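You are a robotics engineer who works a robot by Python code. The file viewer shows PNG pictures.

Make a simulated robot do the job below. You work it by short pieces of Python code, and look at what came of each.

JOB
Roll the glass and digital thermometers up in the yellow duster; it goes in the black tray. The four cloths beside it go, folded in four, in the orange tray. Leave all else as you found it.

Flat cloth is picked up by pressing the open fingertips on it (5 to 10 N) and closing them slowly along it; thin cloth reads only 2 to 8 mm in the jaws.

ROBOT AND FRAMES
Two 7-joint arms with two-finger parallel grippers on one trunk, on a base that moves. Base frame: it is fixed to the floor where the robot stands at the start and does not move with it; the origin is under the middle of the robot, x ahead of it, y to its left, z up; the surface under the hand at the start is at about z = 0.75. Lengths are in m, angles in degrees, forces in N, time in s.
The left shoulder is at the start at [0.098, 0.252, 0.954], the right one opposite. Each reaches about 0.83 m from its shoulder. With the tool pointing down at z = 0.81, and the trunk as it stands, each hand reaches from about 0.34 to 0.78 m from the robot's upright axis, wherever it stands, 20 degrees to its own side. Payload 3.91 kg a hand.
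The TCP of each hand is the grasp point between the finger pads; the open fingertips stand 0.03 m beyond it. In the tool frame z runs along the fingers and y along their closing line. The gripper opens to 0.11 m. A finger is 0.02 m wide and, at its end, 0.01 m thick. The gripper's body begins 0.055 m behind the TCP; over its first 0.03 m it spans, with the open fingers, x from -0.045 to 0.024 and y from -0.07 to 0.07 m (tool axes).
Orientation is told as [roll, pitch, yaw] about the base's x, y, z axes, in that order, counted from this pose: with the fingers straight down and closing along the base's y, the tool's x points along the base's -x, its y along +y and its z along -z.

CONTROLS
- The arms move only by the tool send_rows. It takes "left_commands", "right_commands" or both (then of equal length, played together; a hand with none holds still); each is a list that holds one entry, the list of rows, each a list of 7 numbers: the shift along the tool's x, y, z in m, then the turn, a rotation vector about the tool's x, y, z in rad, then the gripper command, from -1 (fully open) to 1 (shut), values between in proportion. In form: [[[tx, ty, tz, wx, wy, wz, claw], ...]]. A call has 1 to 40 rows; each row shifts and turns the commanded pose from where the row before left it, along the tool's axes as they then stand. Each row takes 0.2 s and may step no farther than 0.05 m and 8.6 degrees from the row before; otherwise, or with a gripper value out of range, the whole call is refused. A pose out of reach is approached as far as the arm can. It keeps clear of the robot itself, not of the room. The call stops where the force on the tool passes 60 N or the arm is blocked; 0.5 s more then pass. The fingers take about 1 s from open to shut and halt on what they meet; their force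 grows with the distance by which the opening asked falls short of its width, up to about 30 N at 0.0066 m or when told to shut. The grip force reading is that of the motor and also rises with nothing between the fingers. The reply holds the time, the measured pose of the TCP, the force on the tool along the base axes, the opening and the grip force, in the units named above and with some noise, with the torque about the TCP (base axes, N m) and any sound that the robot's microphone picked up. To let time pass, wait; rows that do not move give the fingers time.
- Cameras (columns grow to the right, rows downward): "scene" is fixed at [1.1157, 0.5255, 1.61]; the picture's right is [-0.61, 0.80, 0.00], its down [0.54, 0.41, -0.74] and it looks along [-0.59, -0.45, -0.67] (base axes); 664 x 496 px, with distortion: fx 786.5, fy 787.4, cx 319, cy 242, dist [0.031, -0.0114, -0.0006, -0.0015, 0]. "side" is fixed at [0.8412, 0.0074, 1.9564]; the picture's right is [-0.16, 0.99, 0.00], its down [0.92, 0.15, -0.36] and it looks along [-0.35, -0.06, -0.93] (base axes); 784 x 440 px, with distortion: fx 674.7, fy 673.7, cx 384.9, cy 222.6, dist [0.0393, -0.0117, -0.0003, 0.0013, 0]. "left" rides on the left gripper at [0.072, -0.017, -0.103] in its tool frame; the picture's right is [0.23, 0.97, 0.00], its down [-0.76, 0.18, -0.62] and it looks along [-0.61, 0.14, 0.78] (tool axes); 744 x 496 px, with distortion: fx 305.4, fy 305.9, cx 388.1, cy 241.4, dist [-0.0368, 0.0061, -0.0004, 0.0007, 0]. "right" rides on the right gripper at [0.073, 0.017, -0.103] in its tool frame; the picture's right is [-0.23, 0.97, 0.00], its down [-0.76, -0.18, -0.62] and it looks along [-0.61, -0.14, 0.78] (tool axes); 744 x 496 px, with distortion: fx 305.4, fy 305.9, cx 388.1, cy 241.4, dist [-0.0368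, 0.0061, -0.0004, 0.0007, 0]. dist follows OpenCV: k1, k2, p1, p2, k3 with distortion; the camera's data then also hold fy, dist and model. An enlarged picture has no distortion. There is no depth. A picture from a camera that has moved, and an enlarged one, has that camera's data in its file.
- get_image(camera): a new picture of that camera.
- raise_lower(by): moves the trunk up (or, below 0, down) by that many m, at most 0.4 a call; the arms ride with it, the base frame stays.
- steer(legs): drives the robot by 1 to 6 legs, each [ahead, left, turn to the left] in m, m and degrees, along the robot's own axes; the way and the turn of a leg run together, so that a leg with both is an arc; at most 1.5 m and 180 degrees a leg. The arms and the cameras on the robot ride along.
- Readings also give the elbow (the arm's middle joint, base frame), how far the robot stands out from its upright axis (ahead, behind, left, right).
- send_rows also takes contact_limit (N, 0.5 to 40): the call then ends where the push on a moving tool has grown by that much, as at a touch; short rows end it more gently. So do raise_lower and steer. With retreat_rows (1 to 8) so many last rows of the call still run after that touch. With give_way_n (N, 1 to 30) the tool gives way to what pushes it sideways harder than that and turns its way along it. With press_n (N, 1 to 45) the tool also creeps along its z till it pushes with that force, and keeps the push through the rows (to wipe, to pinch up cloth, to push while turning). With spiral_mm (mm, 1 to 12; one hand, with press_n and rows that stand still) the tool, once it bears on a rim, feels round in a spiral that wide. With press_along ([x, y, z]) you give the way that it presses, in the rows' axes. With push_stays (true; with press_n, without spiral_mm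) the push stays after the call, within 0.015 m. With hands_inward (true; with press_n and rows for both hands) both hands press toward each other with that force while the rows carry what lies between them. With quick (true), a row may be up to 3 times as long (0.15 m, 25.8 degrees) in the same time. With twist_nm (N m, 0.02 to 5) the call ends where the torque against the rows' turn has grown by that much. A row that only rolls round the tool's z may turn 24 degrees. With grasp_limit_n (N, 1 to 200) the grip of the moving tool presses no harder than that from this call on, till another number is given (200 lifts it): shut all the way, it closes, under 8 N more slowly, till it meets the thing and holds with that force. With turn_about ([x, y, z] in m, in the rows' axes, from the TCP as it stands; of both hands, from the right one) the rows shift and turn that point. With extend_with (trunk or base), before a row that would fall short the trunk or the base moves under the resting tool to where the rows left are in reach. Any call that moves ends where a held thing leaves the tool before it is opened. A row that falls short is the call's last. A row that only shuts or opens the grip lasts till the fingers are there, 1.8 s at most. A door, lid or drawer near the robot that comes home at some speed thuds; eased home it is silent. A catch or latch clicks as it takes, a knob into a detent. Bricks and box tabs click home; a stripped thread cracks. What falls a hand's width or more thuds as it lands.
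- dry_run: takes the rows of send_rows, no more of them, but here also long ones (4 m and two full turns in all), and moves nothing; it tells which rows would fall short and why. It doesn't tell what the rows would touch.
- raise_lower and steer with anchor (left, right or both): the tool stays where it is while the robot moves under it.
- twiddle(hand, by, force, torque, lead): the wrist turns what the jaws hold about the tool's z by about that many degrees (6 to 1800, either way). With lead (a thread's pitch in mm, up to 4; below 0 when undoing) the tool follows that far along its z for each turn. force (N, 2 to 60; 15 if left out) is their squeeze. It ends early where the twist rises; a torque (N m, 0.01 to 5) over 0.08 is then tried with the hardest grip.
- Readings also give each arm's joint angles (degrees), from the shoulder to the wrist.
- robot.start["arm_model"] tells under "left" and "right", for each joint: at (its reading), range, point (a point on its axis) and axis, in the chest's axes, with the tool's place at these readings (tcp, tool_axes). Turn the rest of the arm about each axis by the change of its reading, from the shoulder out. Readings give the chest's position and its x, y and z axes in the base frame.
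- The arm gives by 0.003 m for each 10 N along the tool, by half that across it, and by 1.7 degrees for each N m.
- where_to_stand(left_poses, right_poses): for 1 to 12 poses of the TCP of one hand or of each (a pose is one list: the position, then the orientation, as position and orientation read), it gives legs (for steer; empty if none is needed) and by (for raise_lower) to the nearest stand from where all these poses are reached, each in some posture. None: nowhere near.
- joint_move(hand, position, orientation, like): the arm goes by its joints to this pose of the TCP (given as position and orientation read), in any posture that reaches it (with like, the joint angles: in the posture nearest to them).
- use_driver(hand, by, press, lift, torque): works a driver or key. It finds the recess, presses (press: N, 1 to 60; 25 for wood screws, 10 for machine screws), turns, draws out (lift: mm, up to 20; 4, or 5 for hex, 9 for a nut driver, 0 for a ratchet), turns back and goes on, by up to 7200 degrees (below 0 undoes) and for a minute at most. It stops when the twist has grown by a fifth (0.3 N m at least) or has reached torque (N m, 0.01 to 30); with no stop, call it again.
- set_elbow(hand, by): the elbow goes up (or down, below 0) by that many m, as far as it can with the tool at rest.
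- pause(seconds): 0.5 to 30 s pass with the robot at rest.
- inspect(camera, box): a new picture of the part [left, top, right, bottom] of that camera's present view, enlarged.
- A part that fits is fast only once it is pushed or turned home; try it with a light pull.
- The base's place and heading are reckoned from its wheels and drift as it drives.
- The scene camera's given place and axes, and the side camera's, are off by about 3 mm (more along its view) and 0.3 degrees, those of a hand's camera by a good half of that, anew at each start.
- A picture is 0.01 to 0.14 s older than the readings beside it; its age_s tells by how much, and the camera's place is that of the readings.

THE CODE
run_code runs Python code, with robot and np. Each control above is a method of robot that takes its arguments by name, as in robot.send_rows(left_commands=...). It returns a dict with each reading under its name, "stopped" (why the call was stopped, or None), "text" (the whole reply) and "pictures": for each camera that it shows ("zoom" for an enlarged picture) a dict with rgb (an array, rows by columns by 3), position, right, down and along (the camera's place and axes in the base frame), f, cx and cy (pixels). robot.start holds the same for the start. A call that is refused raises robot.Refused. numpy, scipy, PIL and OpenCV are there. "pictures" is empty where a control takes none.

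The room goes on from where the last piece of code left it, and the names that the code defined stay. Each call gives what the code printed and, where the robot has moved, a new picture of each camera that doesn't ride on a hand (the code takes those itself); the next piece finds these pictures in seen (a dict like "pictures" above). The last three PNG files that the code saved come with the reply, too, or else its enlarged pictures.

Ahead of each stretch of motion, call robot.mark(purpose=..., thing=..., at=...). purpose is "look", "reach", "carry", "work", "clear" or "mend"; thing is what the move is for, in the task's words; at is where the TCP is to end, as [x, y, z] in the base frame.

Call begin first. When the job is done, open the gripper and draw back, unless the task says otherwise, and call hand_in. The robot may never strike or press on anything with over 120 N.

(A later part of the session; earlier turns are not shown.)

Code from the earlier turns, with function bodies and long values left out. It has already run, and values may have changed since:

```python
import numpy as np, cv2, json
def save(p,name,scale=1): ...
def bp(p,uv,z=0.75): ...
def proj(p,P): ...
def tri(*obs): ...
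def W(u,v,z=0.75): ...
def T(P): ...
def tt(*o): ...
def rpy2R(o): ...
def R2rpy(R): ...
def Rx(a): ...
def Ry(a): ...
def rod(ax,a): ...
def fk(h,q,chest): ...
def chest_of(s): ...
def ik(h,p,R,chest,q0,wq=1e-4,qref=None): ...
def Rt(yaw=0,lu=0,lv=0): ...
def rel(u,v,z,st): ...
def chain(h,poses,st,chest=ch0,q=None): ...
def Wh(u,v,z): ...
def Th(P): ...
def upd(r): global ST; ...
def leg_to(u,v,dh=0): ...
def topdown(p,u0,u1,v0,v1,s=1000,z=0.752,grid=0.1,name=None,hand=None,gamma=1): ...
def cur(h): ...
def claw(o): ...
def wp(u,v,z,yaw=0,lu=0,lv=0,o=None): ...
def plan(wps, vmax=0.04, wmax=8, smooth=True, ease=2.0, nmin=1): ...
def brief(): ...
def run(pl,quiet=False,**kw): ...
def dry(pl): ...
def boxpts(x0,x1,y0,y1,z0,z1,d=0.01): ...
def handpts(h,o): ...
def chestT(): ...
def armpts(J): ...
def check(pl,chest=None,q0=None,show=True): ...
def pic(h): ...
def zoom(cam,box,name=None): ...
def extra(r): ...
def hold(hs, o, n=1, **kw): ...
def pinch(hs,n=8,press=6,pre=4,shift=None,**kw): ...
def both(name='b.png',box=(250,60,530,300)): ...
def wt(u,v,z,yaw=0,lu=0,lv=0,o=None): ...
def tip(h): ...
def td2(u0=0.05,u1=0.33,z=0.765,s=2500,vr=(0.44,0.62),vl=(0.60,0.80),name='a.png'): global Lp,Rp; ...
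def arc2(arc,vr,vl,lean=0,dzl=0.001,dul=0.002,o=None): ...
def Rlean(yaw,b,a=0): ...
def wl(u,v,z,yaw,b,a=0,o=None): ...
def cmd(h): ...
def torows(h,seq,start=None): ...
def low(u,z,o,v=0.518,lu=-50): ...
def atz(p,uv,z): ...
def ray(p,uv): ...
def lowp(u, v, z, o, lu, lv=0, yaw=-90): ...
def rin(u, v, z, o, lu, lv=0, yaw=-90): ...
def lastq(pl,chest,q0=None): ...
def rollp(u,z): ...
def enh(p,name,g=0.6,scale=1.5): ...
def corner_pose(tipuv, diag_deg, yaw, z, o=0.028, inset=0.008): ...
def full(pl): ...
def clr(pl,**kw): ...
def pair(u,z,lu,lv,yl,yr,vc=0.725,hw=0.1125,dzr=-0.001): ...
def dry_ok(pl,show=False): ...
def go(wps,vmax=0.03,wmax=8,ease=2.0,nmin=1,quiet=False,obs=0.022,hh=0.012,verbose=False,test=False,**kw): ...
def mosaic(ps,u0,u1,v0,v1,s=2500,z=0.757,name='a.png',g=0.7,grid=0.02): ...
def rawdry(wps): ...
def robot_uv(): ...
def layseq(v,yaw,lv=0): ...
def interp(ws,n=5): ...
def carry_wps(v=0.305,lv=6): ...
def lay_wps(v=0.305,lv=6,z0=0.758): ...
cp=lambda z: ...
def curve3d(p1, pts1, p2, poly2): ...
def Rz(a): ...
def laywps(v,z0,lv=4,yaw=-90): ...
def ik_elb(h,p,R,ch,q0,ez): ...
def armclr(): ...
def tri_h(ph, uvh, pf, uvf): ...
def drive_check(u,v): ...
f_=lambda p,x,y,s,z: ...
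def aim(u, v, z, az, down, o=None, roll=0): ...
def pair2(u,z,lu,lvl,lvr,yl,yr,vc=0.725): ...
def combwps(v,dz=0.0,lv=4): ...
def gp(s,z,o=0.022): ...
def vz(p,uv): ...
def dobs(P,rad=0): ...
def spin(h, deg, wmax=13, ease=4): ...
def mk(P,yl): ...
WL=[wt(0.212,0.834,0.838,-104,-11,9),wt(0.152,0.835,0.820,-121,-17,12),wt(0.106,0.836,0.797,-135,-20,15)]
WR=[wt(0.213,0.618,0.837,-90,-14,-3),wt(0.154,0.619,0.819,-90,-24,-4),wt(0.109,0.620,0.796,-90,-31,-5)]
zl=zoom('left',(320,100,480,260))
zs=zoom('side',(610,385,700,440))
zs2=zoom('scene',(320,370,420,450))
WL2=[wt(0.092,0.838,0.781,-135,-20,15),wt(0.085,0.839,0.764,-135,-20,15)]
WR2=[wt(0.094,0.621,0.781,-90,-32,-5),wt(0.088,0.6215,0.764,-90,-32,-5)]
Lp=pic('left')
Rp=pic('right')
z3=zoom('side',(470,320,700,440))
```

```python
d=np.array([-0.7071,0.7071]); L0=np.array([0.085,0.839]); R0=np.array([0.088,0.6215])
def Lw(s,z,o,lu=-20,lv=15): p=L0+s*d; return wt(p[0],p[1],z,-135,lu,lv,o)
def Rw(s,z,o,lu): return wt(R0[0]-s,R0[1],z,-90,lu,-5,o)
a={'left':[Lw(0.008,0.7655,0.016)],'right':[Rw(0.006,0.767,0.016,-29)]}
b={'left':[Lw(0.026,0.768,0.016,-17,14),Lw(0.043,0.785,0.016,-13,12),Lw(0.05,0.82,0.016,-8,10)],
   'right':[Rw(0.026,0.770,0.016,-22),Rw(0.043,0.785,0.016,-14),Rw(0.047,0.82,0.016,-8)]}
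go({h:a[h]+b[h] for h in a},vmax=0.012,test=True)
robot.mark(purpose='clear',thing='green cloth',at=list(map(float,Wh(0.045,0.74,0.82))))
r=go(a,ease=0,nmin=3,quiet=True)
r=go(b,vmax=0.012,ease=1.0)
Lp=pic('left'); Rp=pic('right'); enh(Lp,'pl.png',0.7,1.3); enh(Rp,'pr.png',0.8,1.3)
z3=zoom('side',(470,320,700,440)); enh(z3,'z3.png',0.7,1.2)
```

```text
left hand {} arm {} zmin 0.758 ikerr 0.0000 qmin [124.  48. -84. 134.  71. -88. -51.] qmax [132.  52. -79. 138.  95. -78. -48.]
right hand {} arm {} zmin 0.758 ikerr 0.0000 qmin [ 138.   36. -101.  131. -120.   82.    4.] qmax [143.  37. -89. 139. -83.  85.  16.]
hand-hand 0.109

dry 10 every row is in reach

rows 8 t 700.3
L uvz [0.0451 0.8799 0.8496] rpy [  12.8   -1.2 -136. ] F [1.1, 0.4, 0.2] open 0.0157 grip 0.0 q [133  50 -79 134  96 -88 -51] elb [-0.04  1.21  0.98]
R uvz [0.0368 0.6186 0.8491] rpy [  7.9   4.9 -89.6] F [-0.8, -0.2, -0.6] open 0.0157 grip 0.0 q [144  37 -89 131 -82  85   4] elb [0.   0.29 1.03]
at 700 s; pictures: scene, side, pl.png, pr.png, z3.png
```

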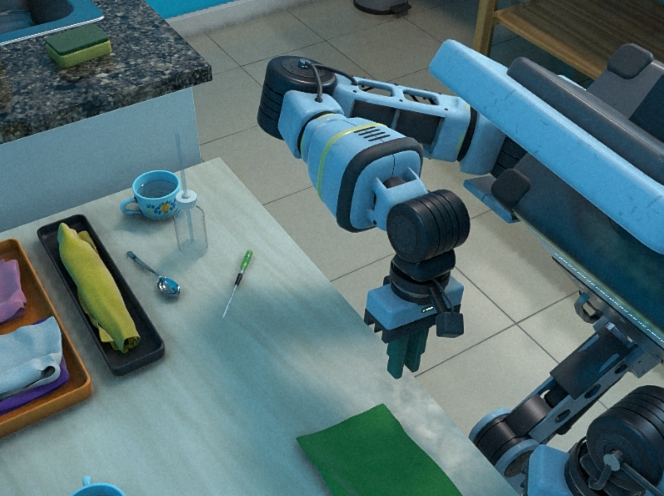

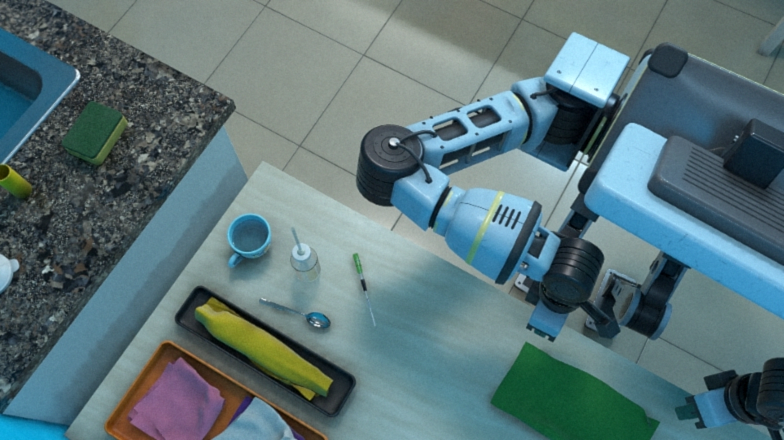

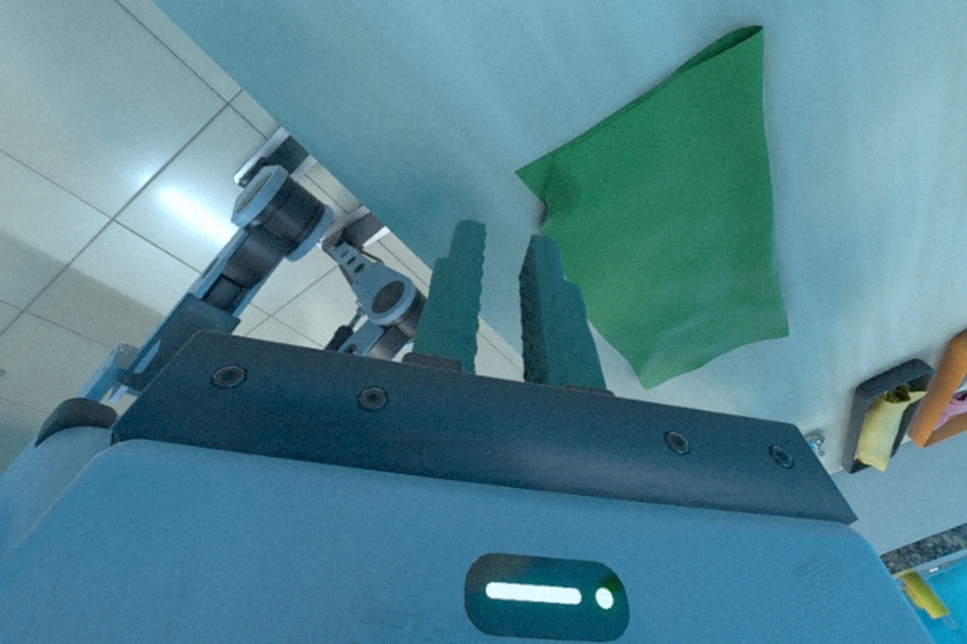

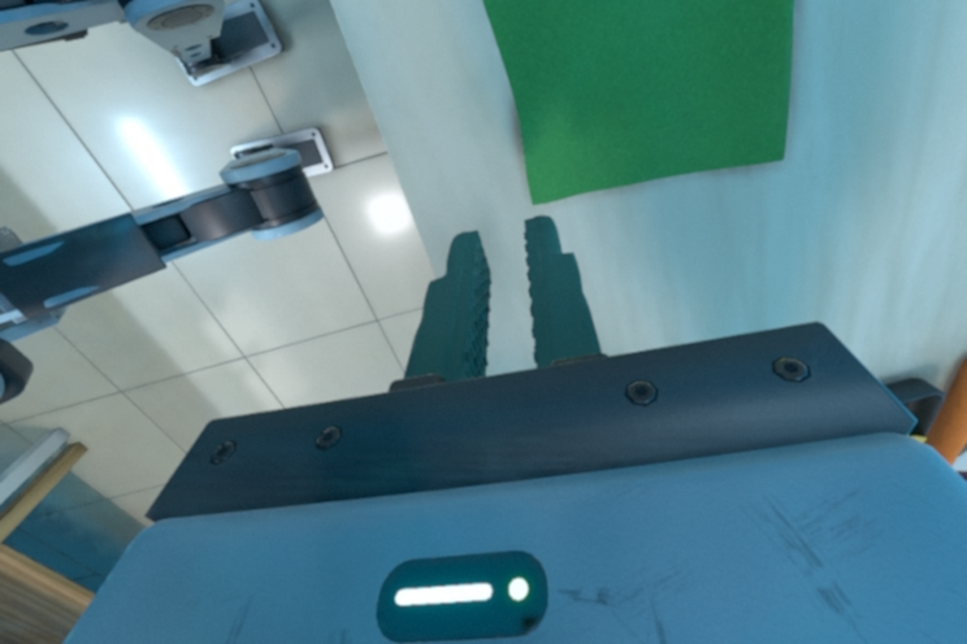

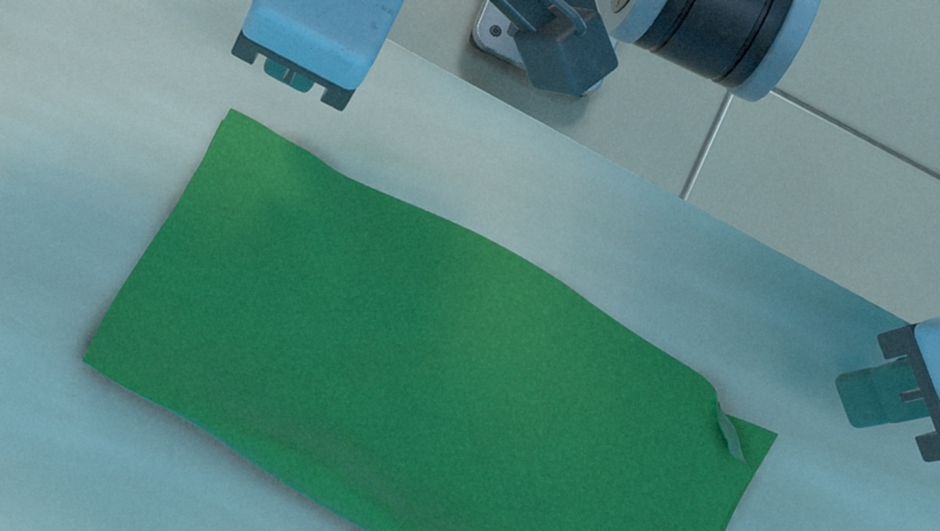

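```python
zl=zoom('left',(380,90,480,190)); enh(zl,'zl.png',0.6,1.3)
zs=zoom('side',(620,390,680,440)); enh(zs,'zs.png',0.6,1.2)
mosaic([Rp,Lp],0.02,0.24,0.57,0.90,s=1800)
```

```text
at 700 s; pictures: zl.png, zs.png, a.png
```

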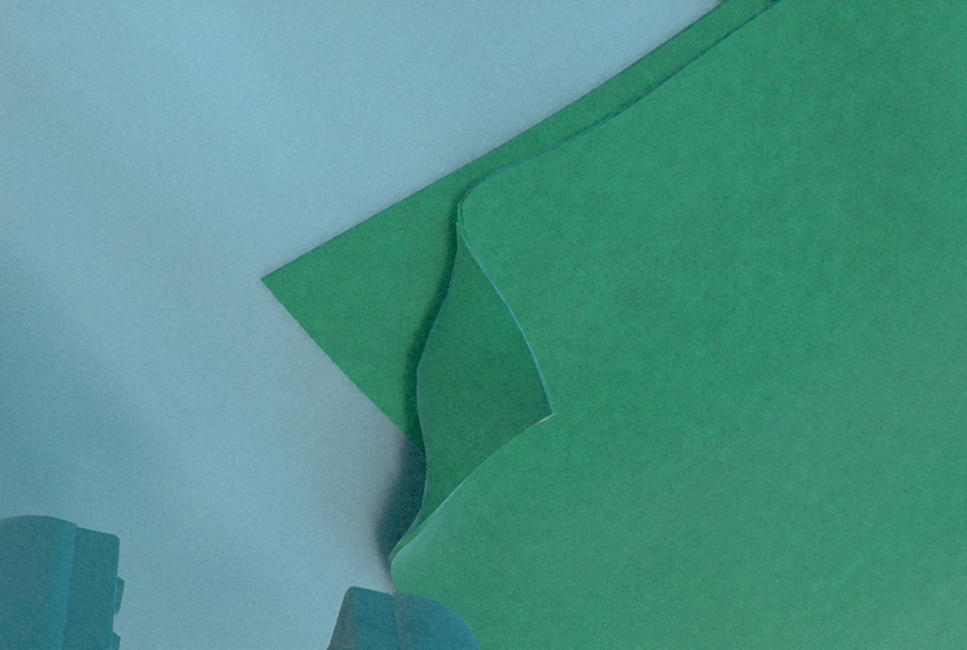

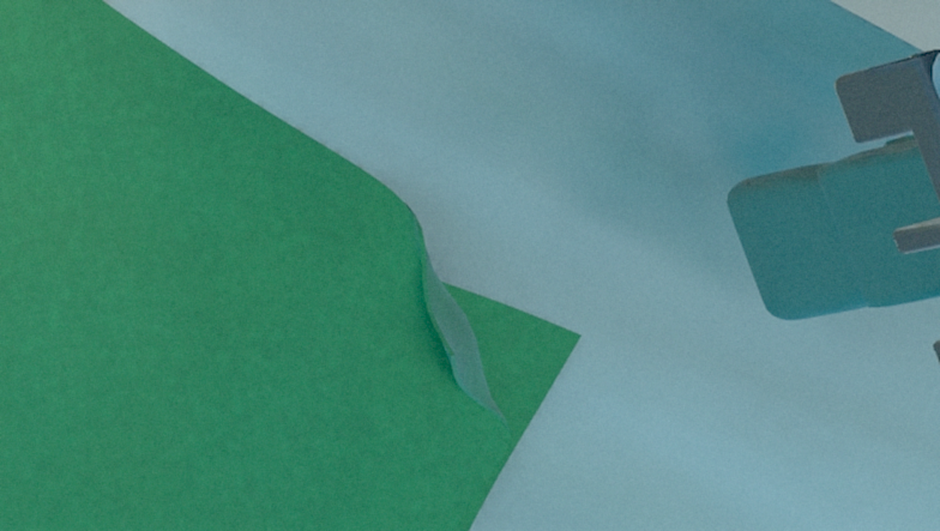

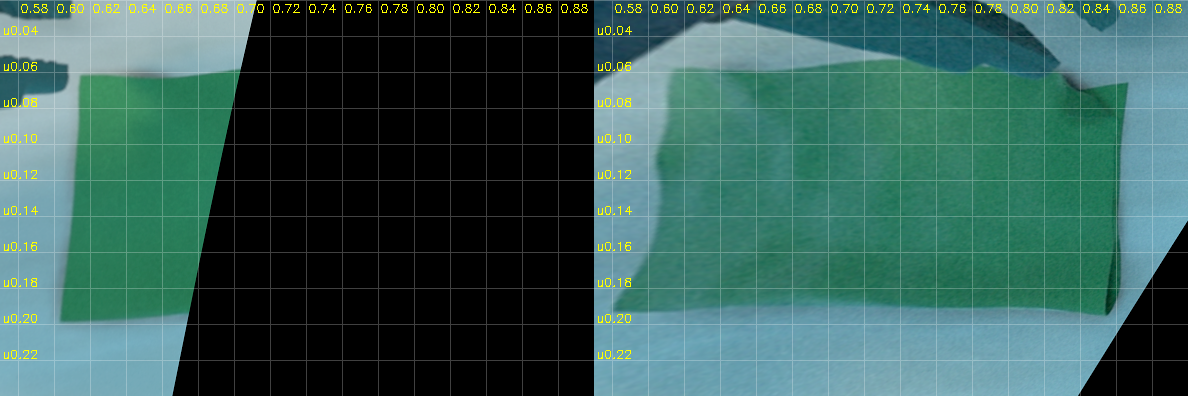

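```python
for nm,a,b in (('tip',(553,413),(450,355)),('e1',(460,205),(508,425)),('e2',(392,560),(408,203)),('low',(261,278),(581,335))):
    print(nm,tri_h(zl,(a[0]/1.3,a[1]/1.3),zs,(b[0]/1.2,b[1]/1.2)), f_(zl,a[0],a[1],1.3,0.758))
print('crease mid',f_(zl,418,370,1.3,0.759))
```

```text
tip (array([0.0874, 0.8464, 0.774 ]), 0.0047) [0.0841 0.8337 0.758 ]
e1 (array([0.0897, 0.8628, 0.7587]), 0.0041) [0.086  0.8606 0.758 ]
e2 (array([0.0659, 0.8351, 0.7639]), 0.0049) [0.0608 0.8292 0.758 ]
low (array([0.07  , 0.8683, 0.7577]), 0.0046) [0.0657 0.8667 0.758 ]
crease mid [0.0741 0.8483 0.759 ]
at 700 s; pictures: none, as the robot has not moved
```

```python
c0=np.array([0.076,0.850])
def Ls(s,z,lu,lv,o=0.0): p=c0+s*d; return wt(p[0],p[1],z,-135,lu,lv,o)
wp=[Ls(-0.012,0.803,-8,8,0.004),Ls(-0.034,0.780,-8,8),Ls(-0.031,0.7645,-8,8),Ls(-0.012,0.763,-7,7),Ls(0.003,0.7615,-1,1)]
go({'left':wp},vmax=0.012,test=True)
robot.mark(purpose='mend',thing='green cloth',at=list(map(float,Wh(0.074,0.852,0.79))))
r=go({'left':wp},vmax=0.012)
zl=zoom('left',(320,100,480,260)); enh(zl,'zl.png',0.6,1.3)
zs=zoom('side',(620,390,680,440)); enh(zs,'zs.png',0.6,1.2)
```

```text
left hand {} arm {} zmin 0.761 ikerr 0.0000 qmin [128.  38. -87. 122.  86. -92. -52.] qmax [133.  49. -79. 133.  96. -85. -51.]
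right hand {} arm {} zmin 0.816 ikerr 0.0000 qmin [144.  37. -89. 131. -82.  85.   4.] qmax [144.  37. -89. 131. -82.  85.   4.]
hand-hand 0.098

dry 13 every row is in reach

rows 13 t 703.2
L uvz [0.0732 0.8522 0.7911] rpy [   1.6    0.  -134.9] F [0.7, 0.4, 0.4] open 0.0 grip 23.3 q [129  38 -87 122  92 -92 -51] elb [0.01 1.16 0.96]
R uvz [0.0369 0.6184 0.849 ] rpy [  8.    4.9 -89.6] F [-0.7, -0.4, -0.4] open 0.0157 grip 0.0 q [143  37 -90 131 -83  85   4] elb [0.   0.29 1.03]
at 703 s; pictures: scene, side, zl.png, zs.png
```

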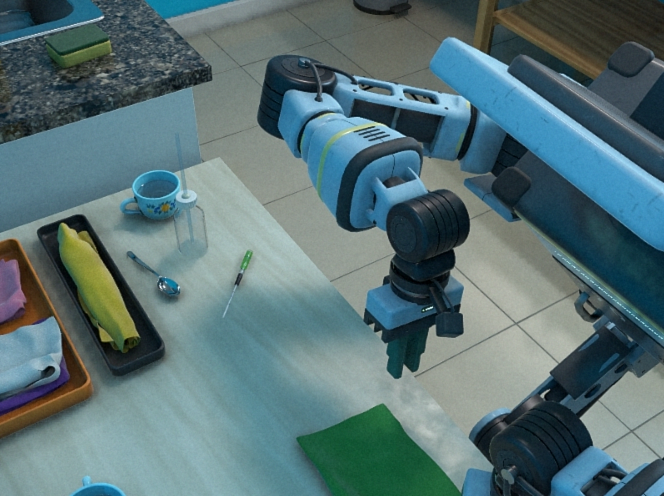

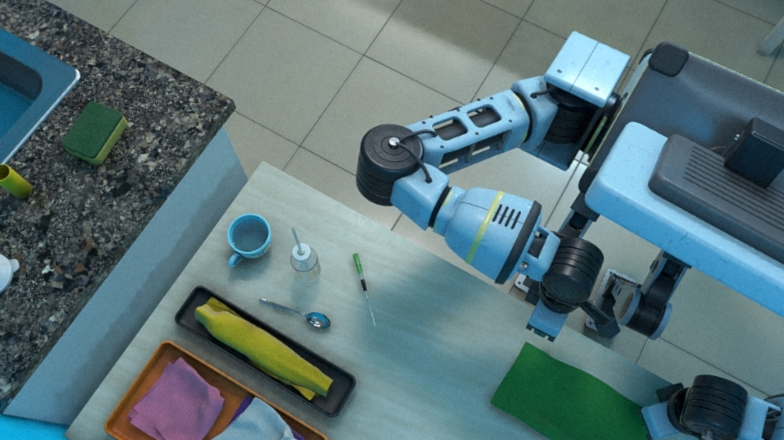

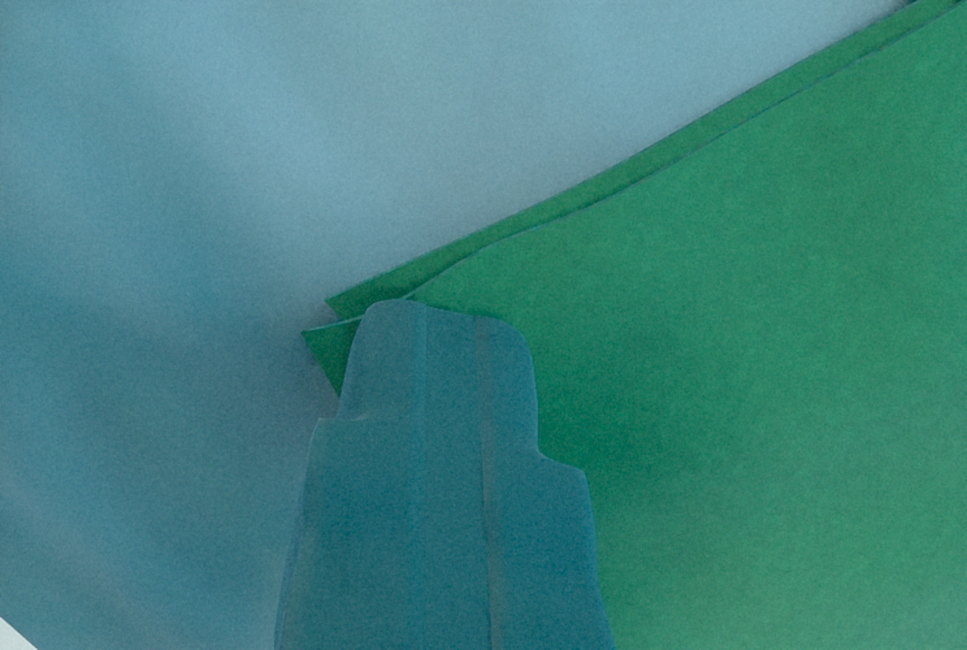

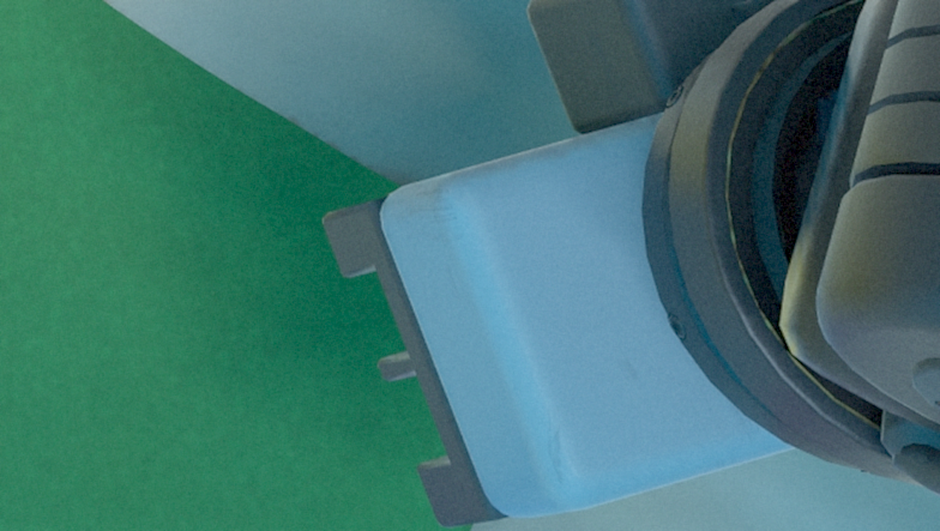

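```python
r=upd(robot.send_rows(left_commands=[[[0,0,0,0,0,0,1]]*5],press_n=5)); extra(r); brief()
r=go({'left':[Ls(0.003,0.785,-1,1),Ls(0.015,0.825,-5,6)]},vmax=0.018,ease=1.0)
zl=zoom('left',(320,80,480,240)); enh(zl,'zl.png',0.6,1.3)
Lp=pic('left'); enh(Lp,'pl.png',0.7,1.3)
```

```text
L uvz [0.0732 0.8523 0.7871] rpy [   1.7    0.1 -134.9] F [0.3, 1.1, 5.4] open 0.0 grip 23.5 q [128  38 -87 122  91 -92 -51] elb [0.01 1.16 0.96]
R uvz [0.0365 0.6185 0.8491] rpy [  8.    4.9 -89.6] F [-0.7, -0.5, -0.4] open 0.0157 grip 0.0 q [143  37 -90 131 -83  85   4] elb [0.   0.29 1.03]
rows 5 t 705.8
L uvz [0.0637 0.864  0.8542] rpy [   7.4   -1.1 -135.3] F [0.9, 0.5, 0.2] open 0.0 grip 23.1 q [133  43 -79 126  98 -93 -52] elb [-0.01  1.18  0.99]
R uvz [0.0368 0.6185 0.849 ] rpy [  8.    4.9 -89.6] F [-0.7, -0.4, -0.5] open 0.0157 grip 0.0 q [143  37 -90 131 -83  85   4] elb [0.   0.29 1.03]
at 706 s; pictures: scene, side, zl.png, pl.png
```

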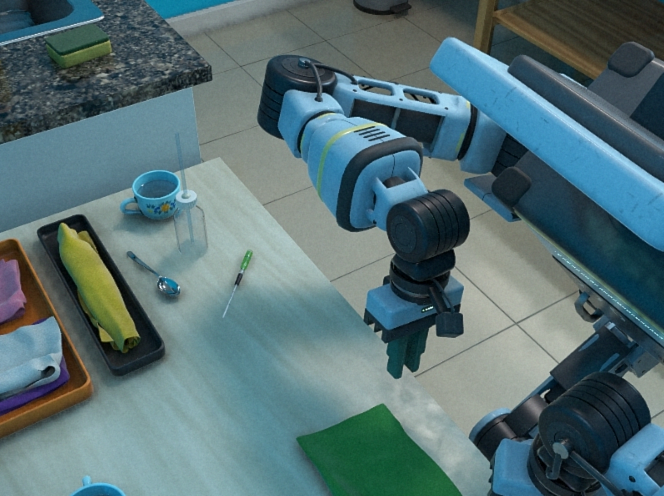

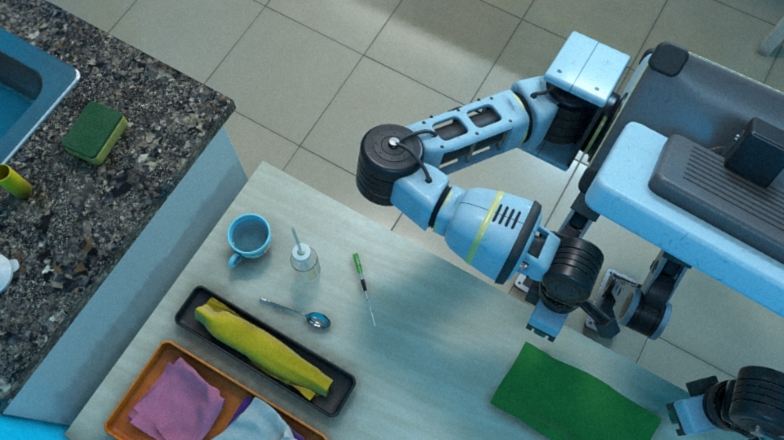

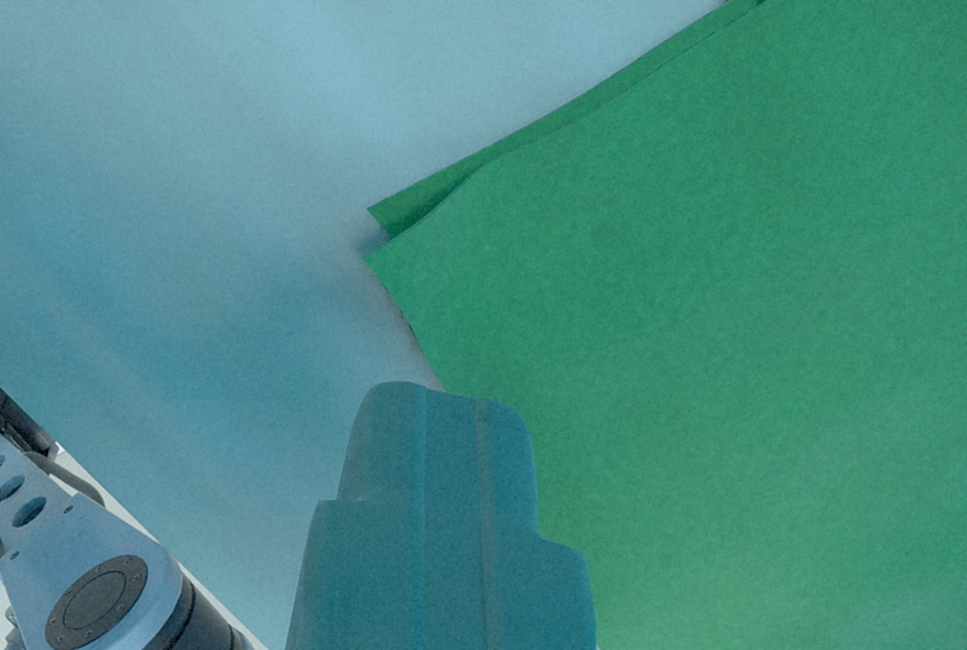

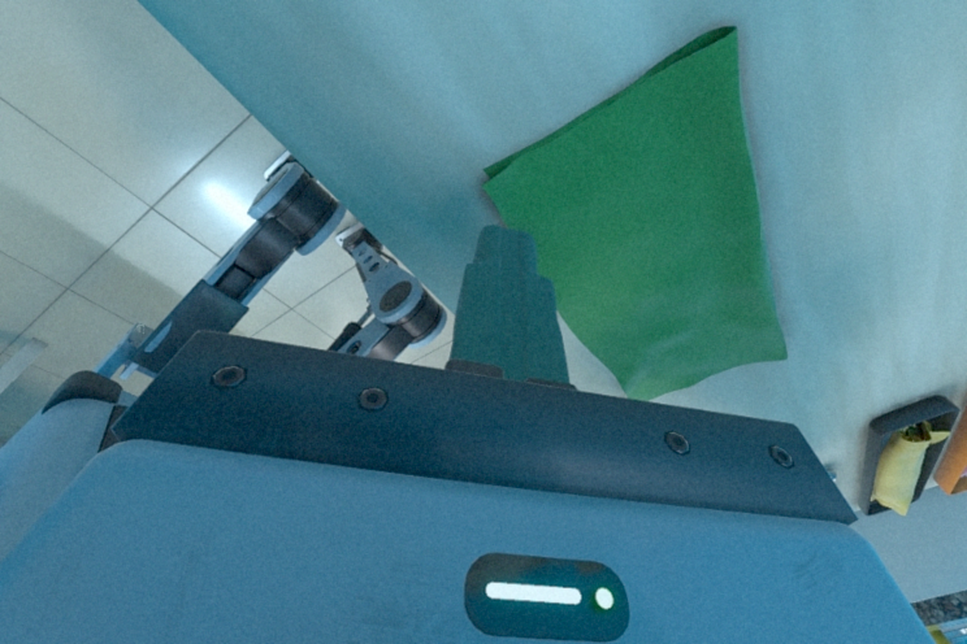

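```python
WL=[wt(0.085,0.92,0.89,-125,-8,8),wt(0.11,0.96,0.96,-110,-10,8)]
WR=[wt(0.085,0.665,0.845,-135,-4,-3,0.04),wt(0.129,0.735,0.83,-182,0,0,0.068)]
pl=go({'left':WL,'right':WR},vmax=0.025,test=True)
if dry_ok(pl):
    robot.mark(purpose='reach',thing='green cloth',at=list(map(float,Wh(0.129,0.735,0.79))))
    r=go({'left':WL,'right':WR},vmax=0.025)
    Rp=pic('right'); enh(Rp,'pr.png',0.8,1.3)
    mosaic([Rp],0.02,0.24,0.57,0.90,s=2800)
```

```text
left hand {} arm {} zmin 0.826 ikerr 0.0000 qmin [ 133.   44.  -79.  112.   98. -104.  -53.] qmax [145.  54. -71. 126. 108. -93. -47.]
right hand {} arm {} zmin 0.818 ikerr 0.0000 qmin [144.  11. -97.  92. -82.  85.   5.] qmax [147.  37. -90. 130. -72.  87.  81.]
hand-hand 0.115

dry 14 every row is in reach

rows 14 t 709.0
L uvz [0.1044 0.964  0.9896] rpy [  12.2   -3.9 -111.4] F [1.0, 0.5, 0.4] open 0.0 grip 23.6 q [ 146   54  -72  112  108 -103  -48] elb [-0.07  1.23  1.03]
R uvz [0.1281 0.7356 0.86  ] rpy [  0.    0.  177.8] F [-1.0, -0.5, -0.1] open 0.0666 grip 0.1 q [146  11 -97  92 -72  86  82] elb [0.04 0.44 1.06]
at 709 s; pictures: scene, side, pr.png, a.png
```

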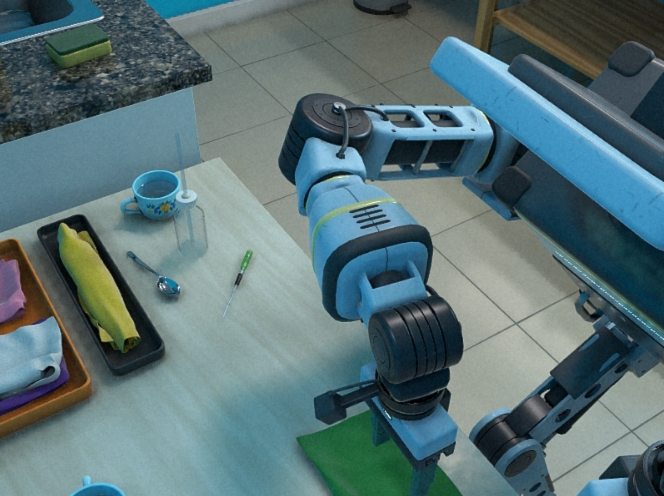

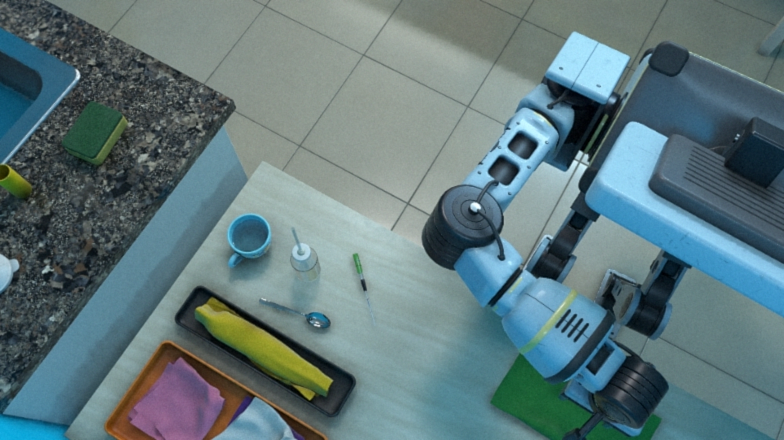

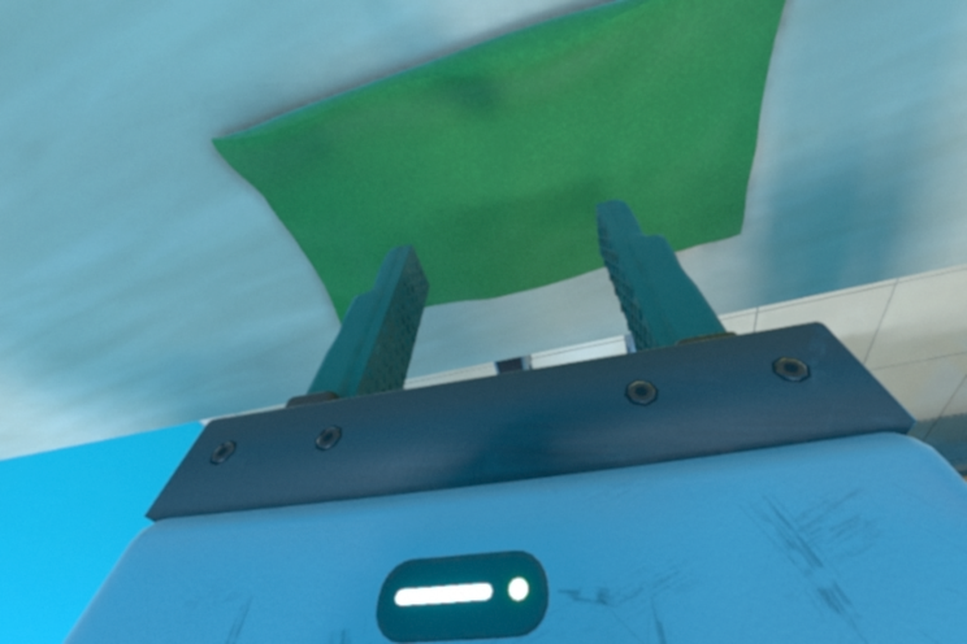

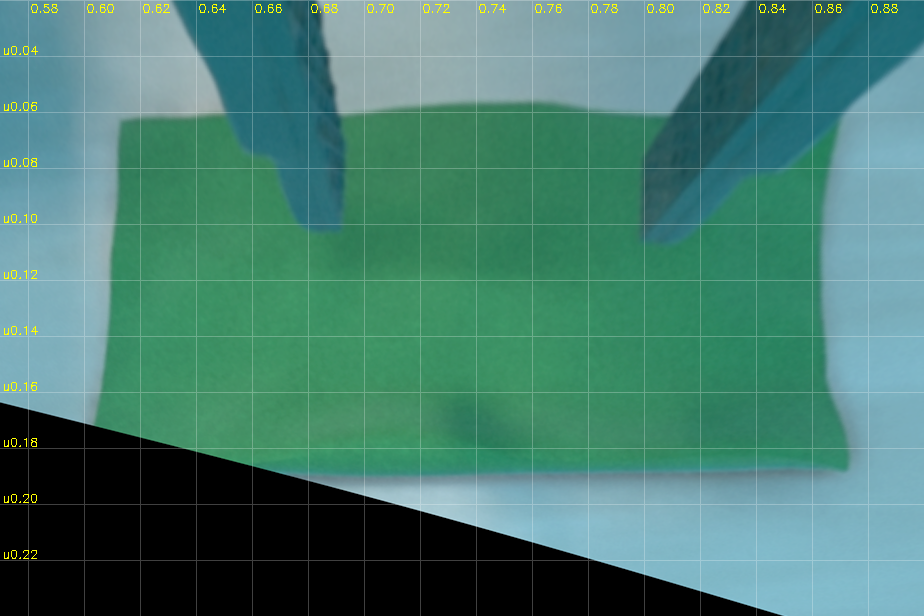

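```python
r=go({'right':[wt(0.129,0.737,0.785,-181.5,0,0,0.068),wt(0.129,0.737,0.7605,-181.5,0,0,0.068)]},vmax=0.016)
robot.mark(purpose='work',thing='green cloth',at=list(map(float,Wh(0.129,0.737,0.787))))
r=pinch(['right'],n=14,press=10,pre=2)
Rp=pic('right'); enh(Rp,'pr.png',0.8,1.3)
Lp=pic('left'); enh(Lp,'pl.png',0.7,1.3)
z3=zoom('side',(470,320,700,440)); enh(z3,'z3.png',0.7,1.2)
```

```text
rows 7 t 710.9
L uvz [0.1043 0.9637 0.9894] rpy [  12.2   -3.8 -111.4] F [1.0, 0.5, 0.2] open 0.0 grip 23.9 q [ 146   54  -72  112  108 -103  -48] elb [-0.07  1.23  1.03]
R uvz [0.1293 0.7369 0.7904] rpy [  0.    0.1 179. ] F [-0.7, -0.2, -0.4] open 0.0666 grip 0.2 q [ 140   10 -101   94  -78   81   82] elb [0.05 0.44 1.02]
L uvz [0.1037 0.9636 0.9899] rpy [  12.2   -3.8 -111.4] F [1.0, 0.4, 0.3] open 0.0 grip 23.6 q [ 146   54  -72  112  108 -103  -48] elb [-0.07  1.23  1.03]
R uvz [0.13   0.7364 0.7866] rpy [ -0.2   0.4 178.7] F [-1.0, -2.6, 10.0] open 0.0067 grip 13.8 q [ 140   10 -101   94  -79   80   83] elb [0.05 0.44 1.02]
at 720 s; pictures: scene, side, pr.png, pl.png, z3.png
```

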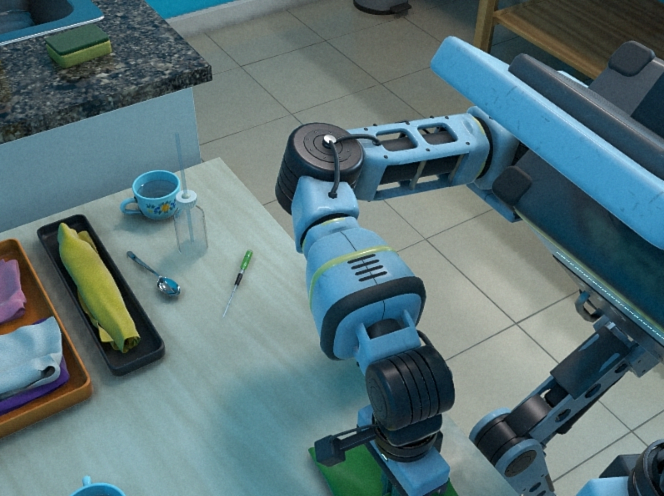

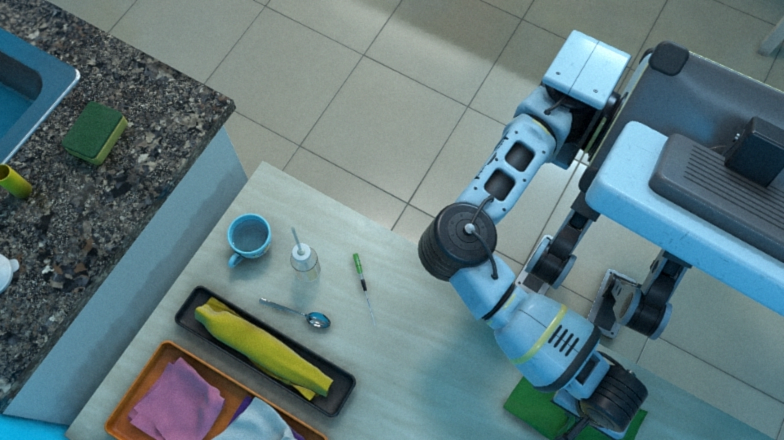

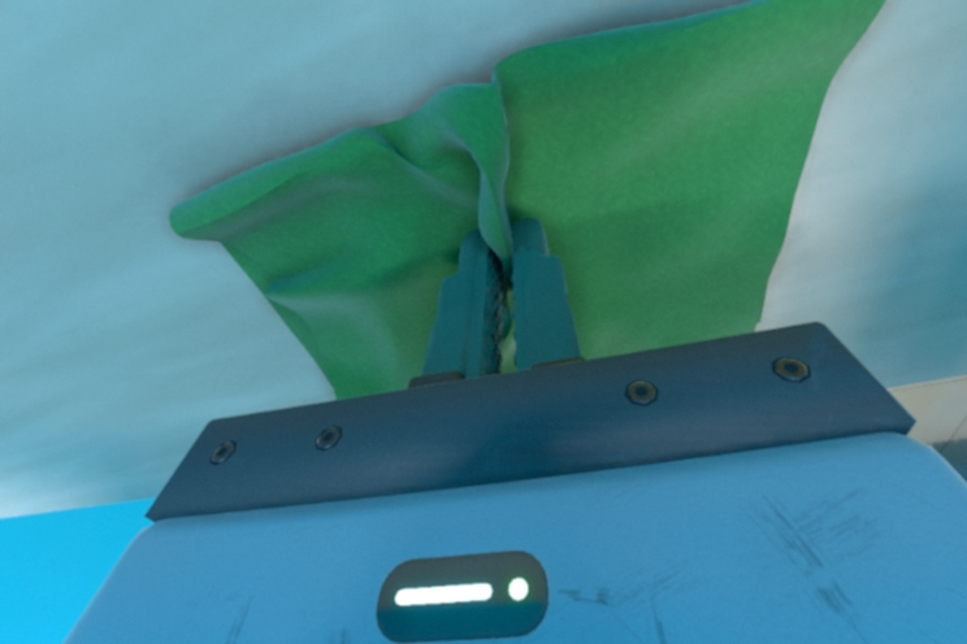

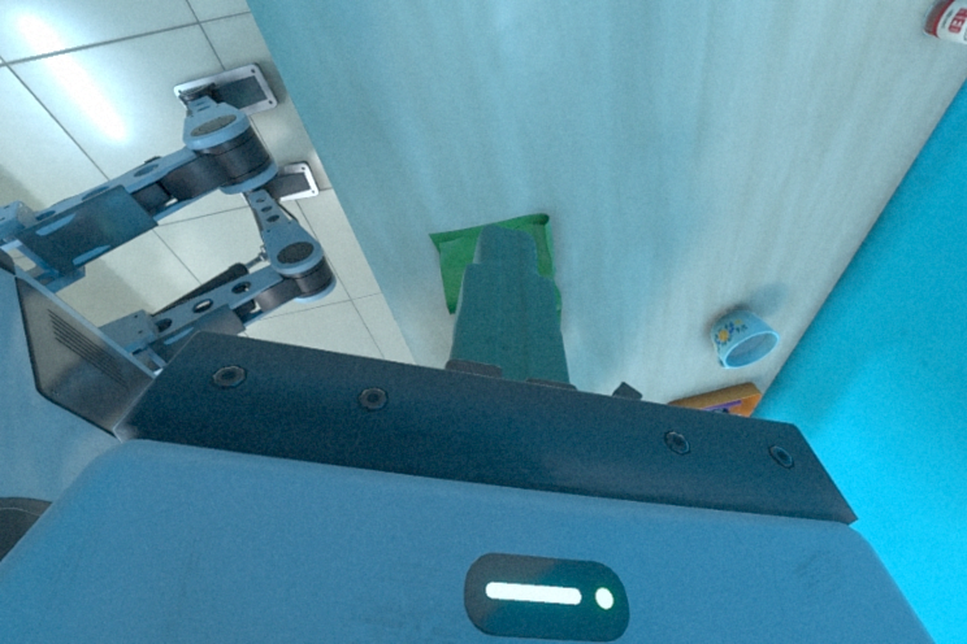

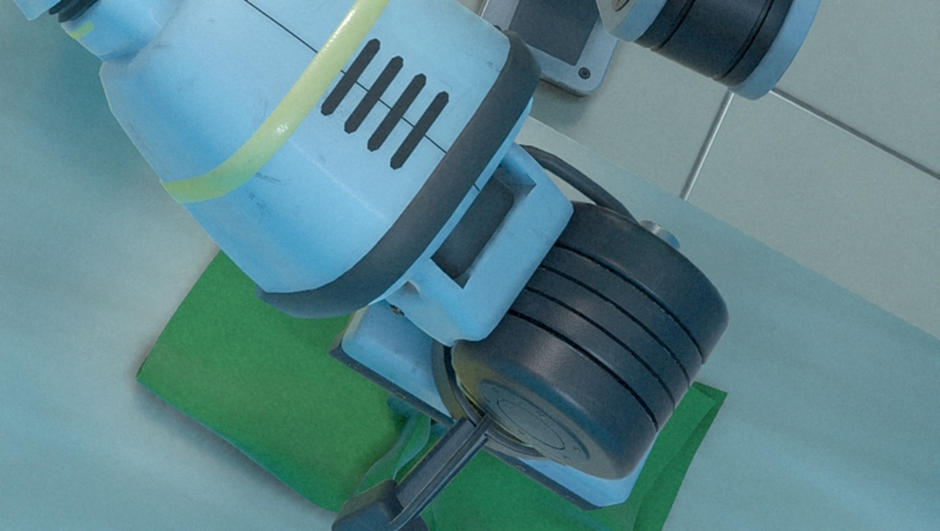

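```python
zl=zoom('left',(310,140,450,260)); enh(zl,'zl.png',0.6,1.3)
zr=zoom('right',(310,120,460,290)); enh(zr,'zr.png',0.6,1.3)
sd=pic('side'); 
mosaic([Rp,Lp],0.02,0.24,0.57,0.90,s=1800)
print(f_(z3,727,392,1.2,0.756),f_(z3,700,398,1.2,0.758),f_(z3,137,377,1.2,0.76))
r=upd(robot.get_image(camera='left')); brief()
```

```text
[0.0692 0.8412 0.756 ] [0.0775 0.8318 0.758 ] [0.1852 0.6245 0.76  ]
L uvz [0.1037 0.9636 0.9899] rpy [  12.2   -3.8 -111.4] F [1.0, 0.4, 0.3] open 0.0 grip 23.6 q [ 146   54  -72  112  108 -103  -48] elb [-0.07  1.23  1.03]
R uvz [0.13   0.7364 0.7866] rpy [ -0.2   0.4 178.7] F [-1.0, -2.6, 10.0] open 0.0067 grip 13.8 q [ 140   10 -101   94  -79   80   83] elb [0.05 0.44 1.02]
at 720 s; pictures: zl.png, zr.png, a.png
```

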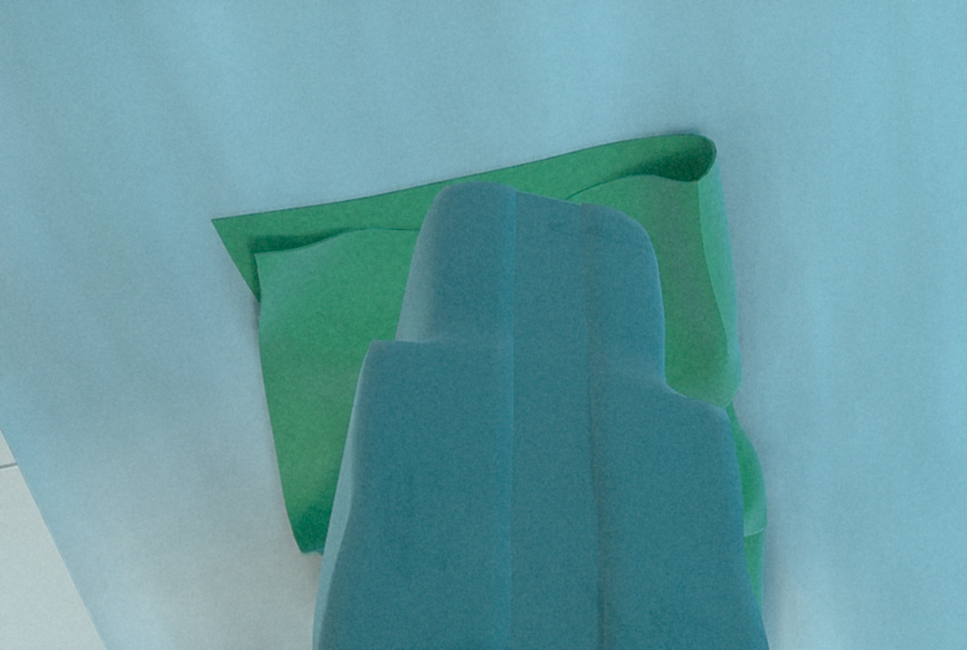

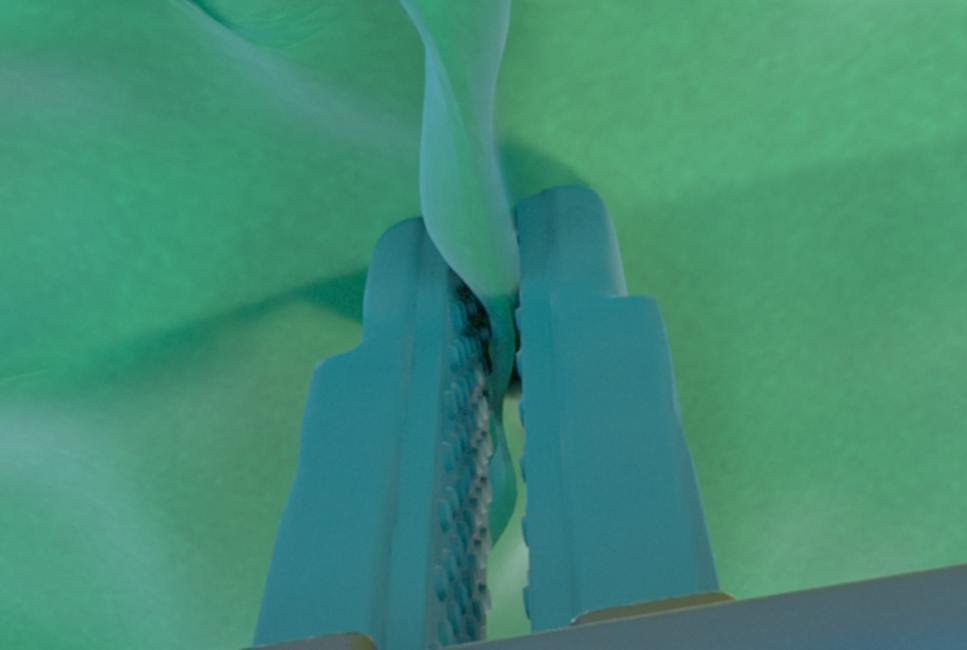

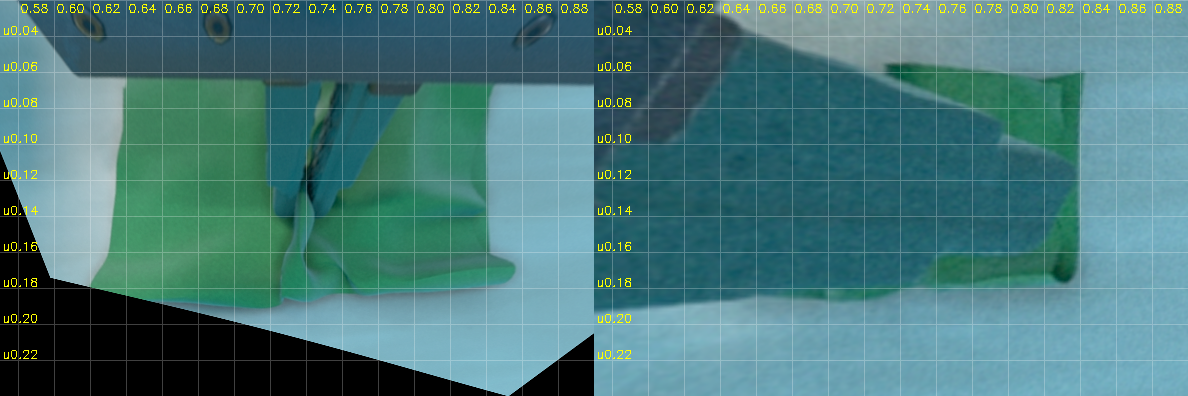

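```python
robot.mark(purpose='carry',thing='green cloth',at=list(map(float,Wh(0.30,0.56,1.0))))
r=go({'right':[wt(0.13,0.737,0.79,-181.5),wt(0.132,0.735,0.83,-181),wt(0.15,0.715,0.895,-176,-2)]},vmax=0.018)
Rp=pic('right'); enh(Rp,'pr.png',0.8,1.3)
Lp=pic('left'); enh(Lp,'pl.png',0.7,1.3)
z1=zoom('scene',(250,330,470,496)); enh(z1,'z1.png',0.7,1.4)
```

```text
rows 10 t 721.9
L uvz [0.1041 0.9638 0.9897] rpy [  12.2   -3.8 -111.4] F [1.1, 0.5, 0.3] open 0.0 grip 23.6 q [ 146   54  -72  112  108 -103  -48] elb [-0.07  1.23  1.03]
R uvz [0.1494 0.7149 0.9232] rpy [   0.4    1.6 -175.9] F [-0.8, -0.5, -0.4] open 0.0025 grip 29.9 q [150  12 -92  86 -70  94  70] elb [0.04 0.43 1.08]
at 723 s; pictures: scene, side, pr.png, pl.png, z1.png
```

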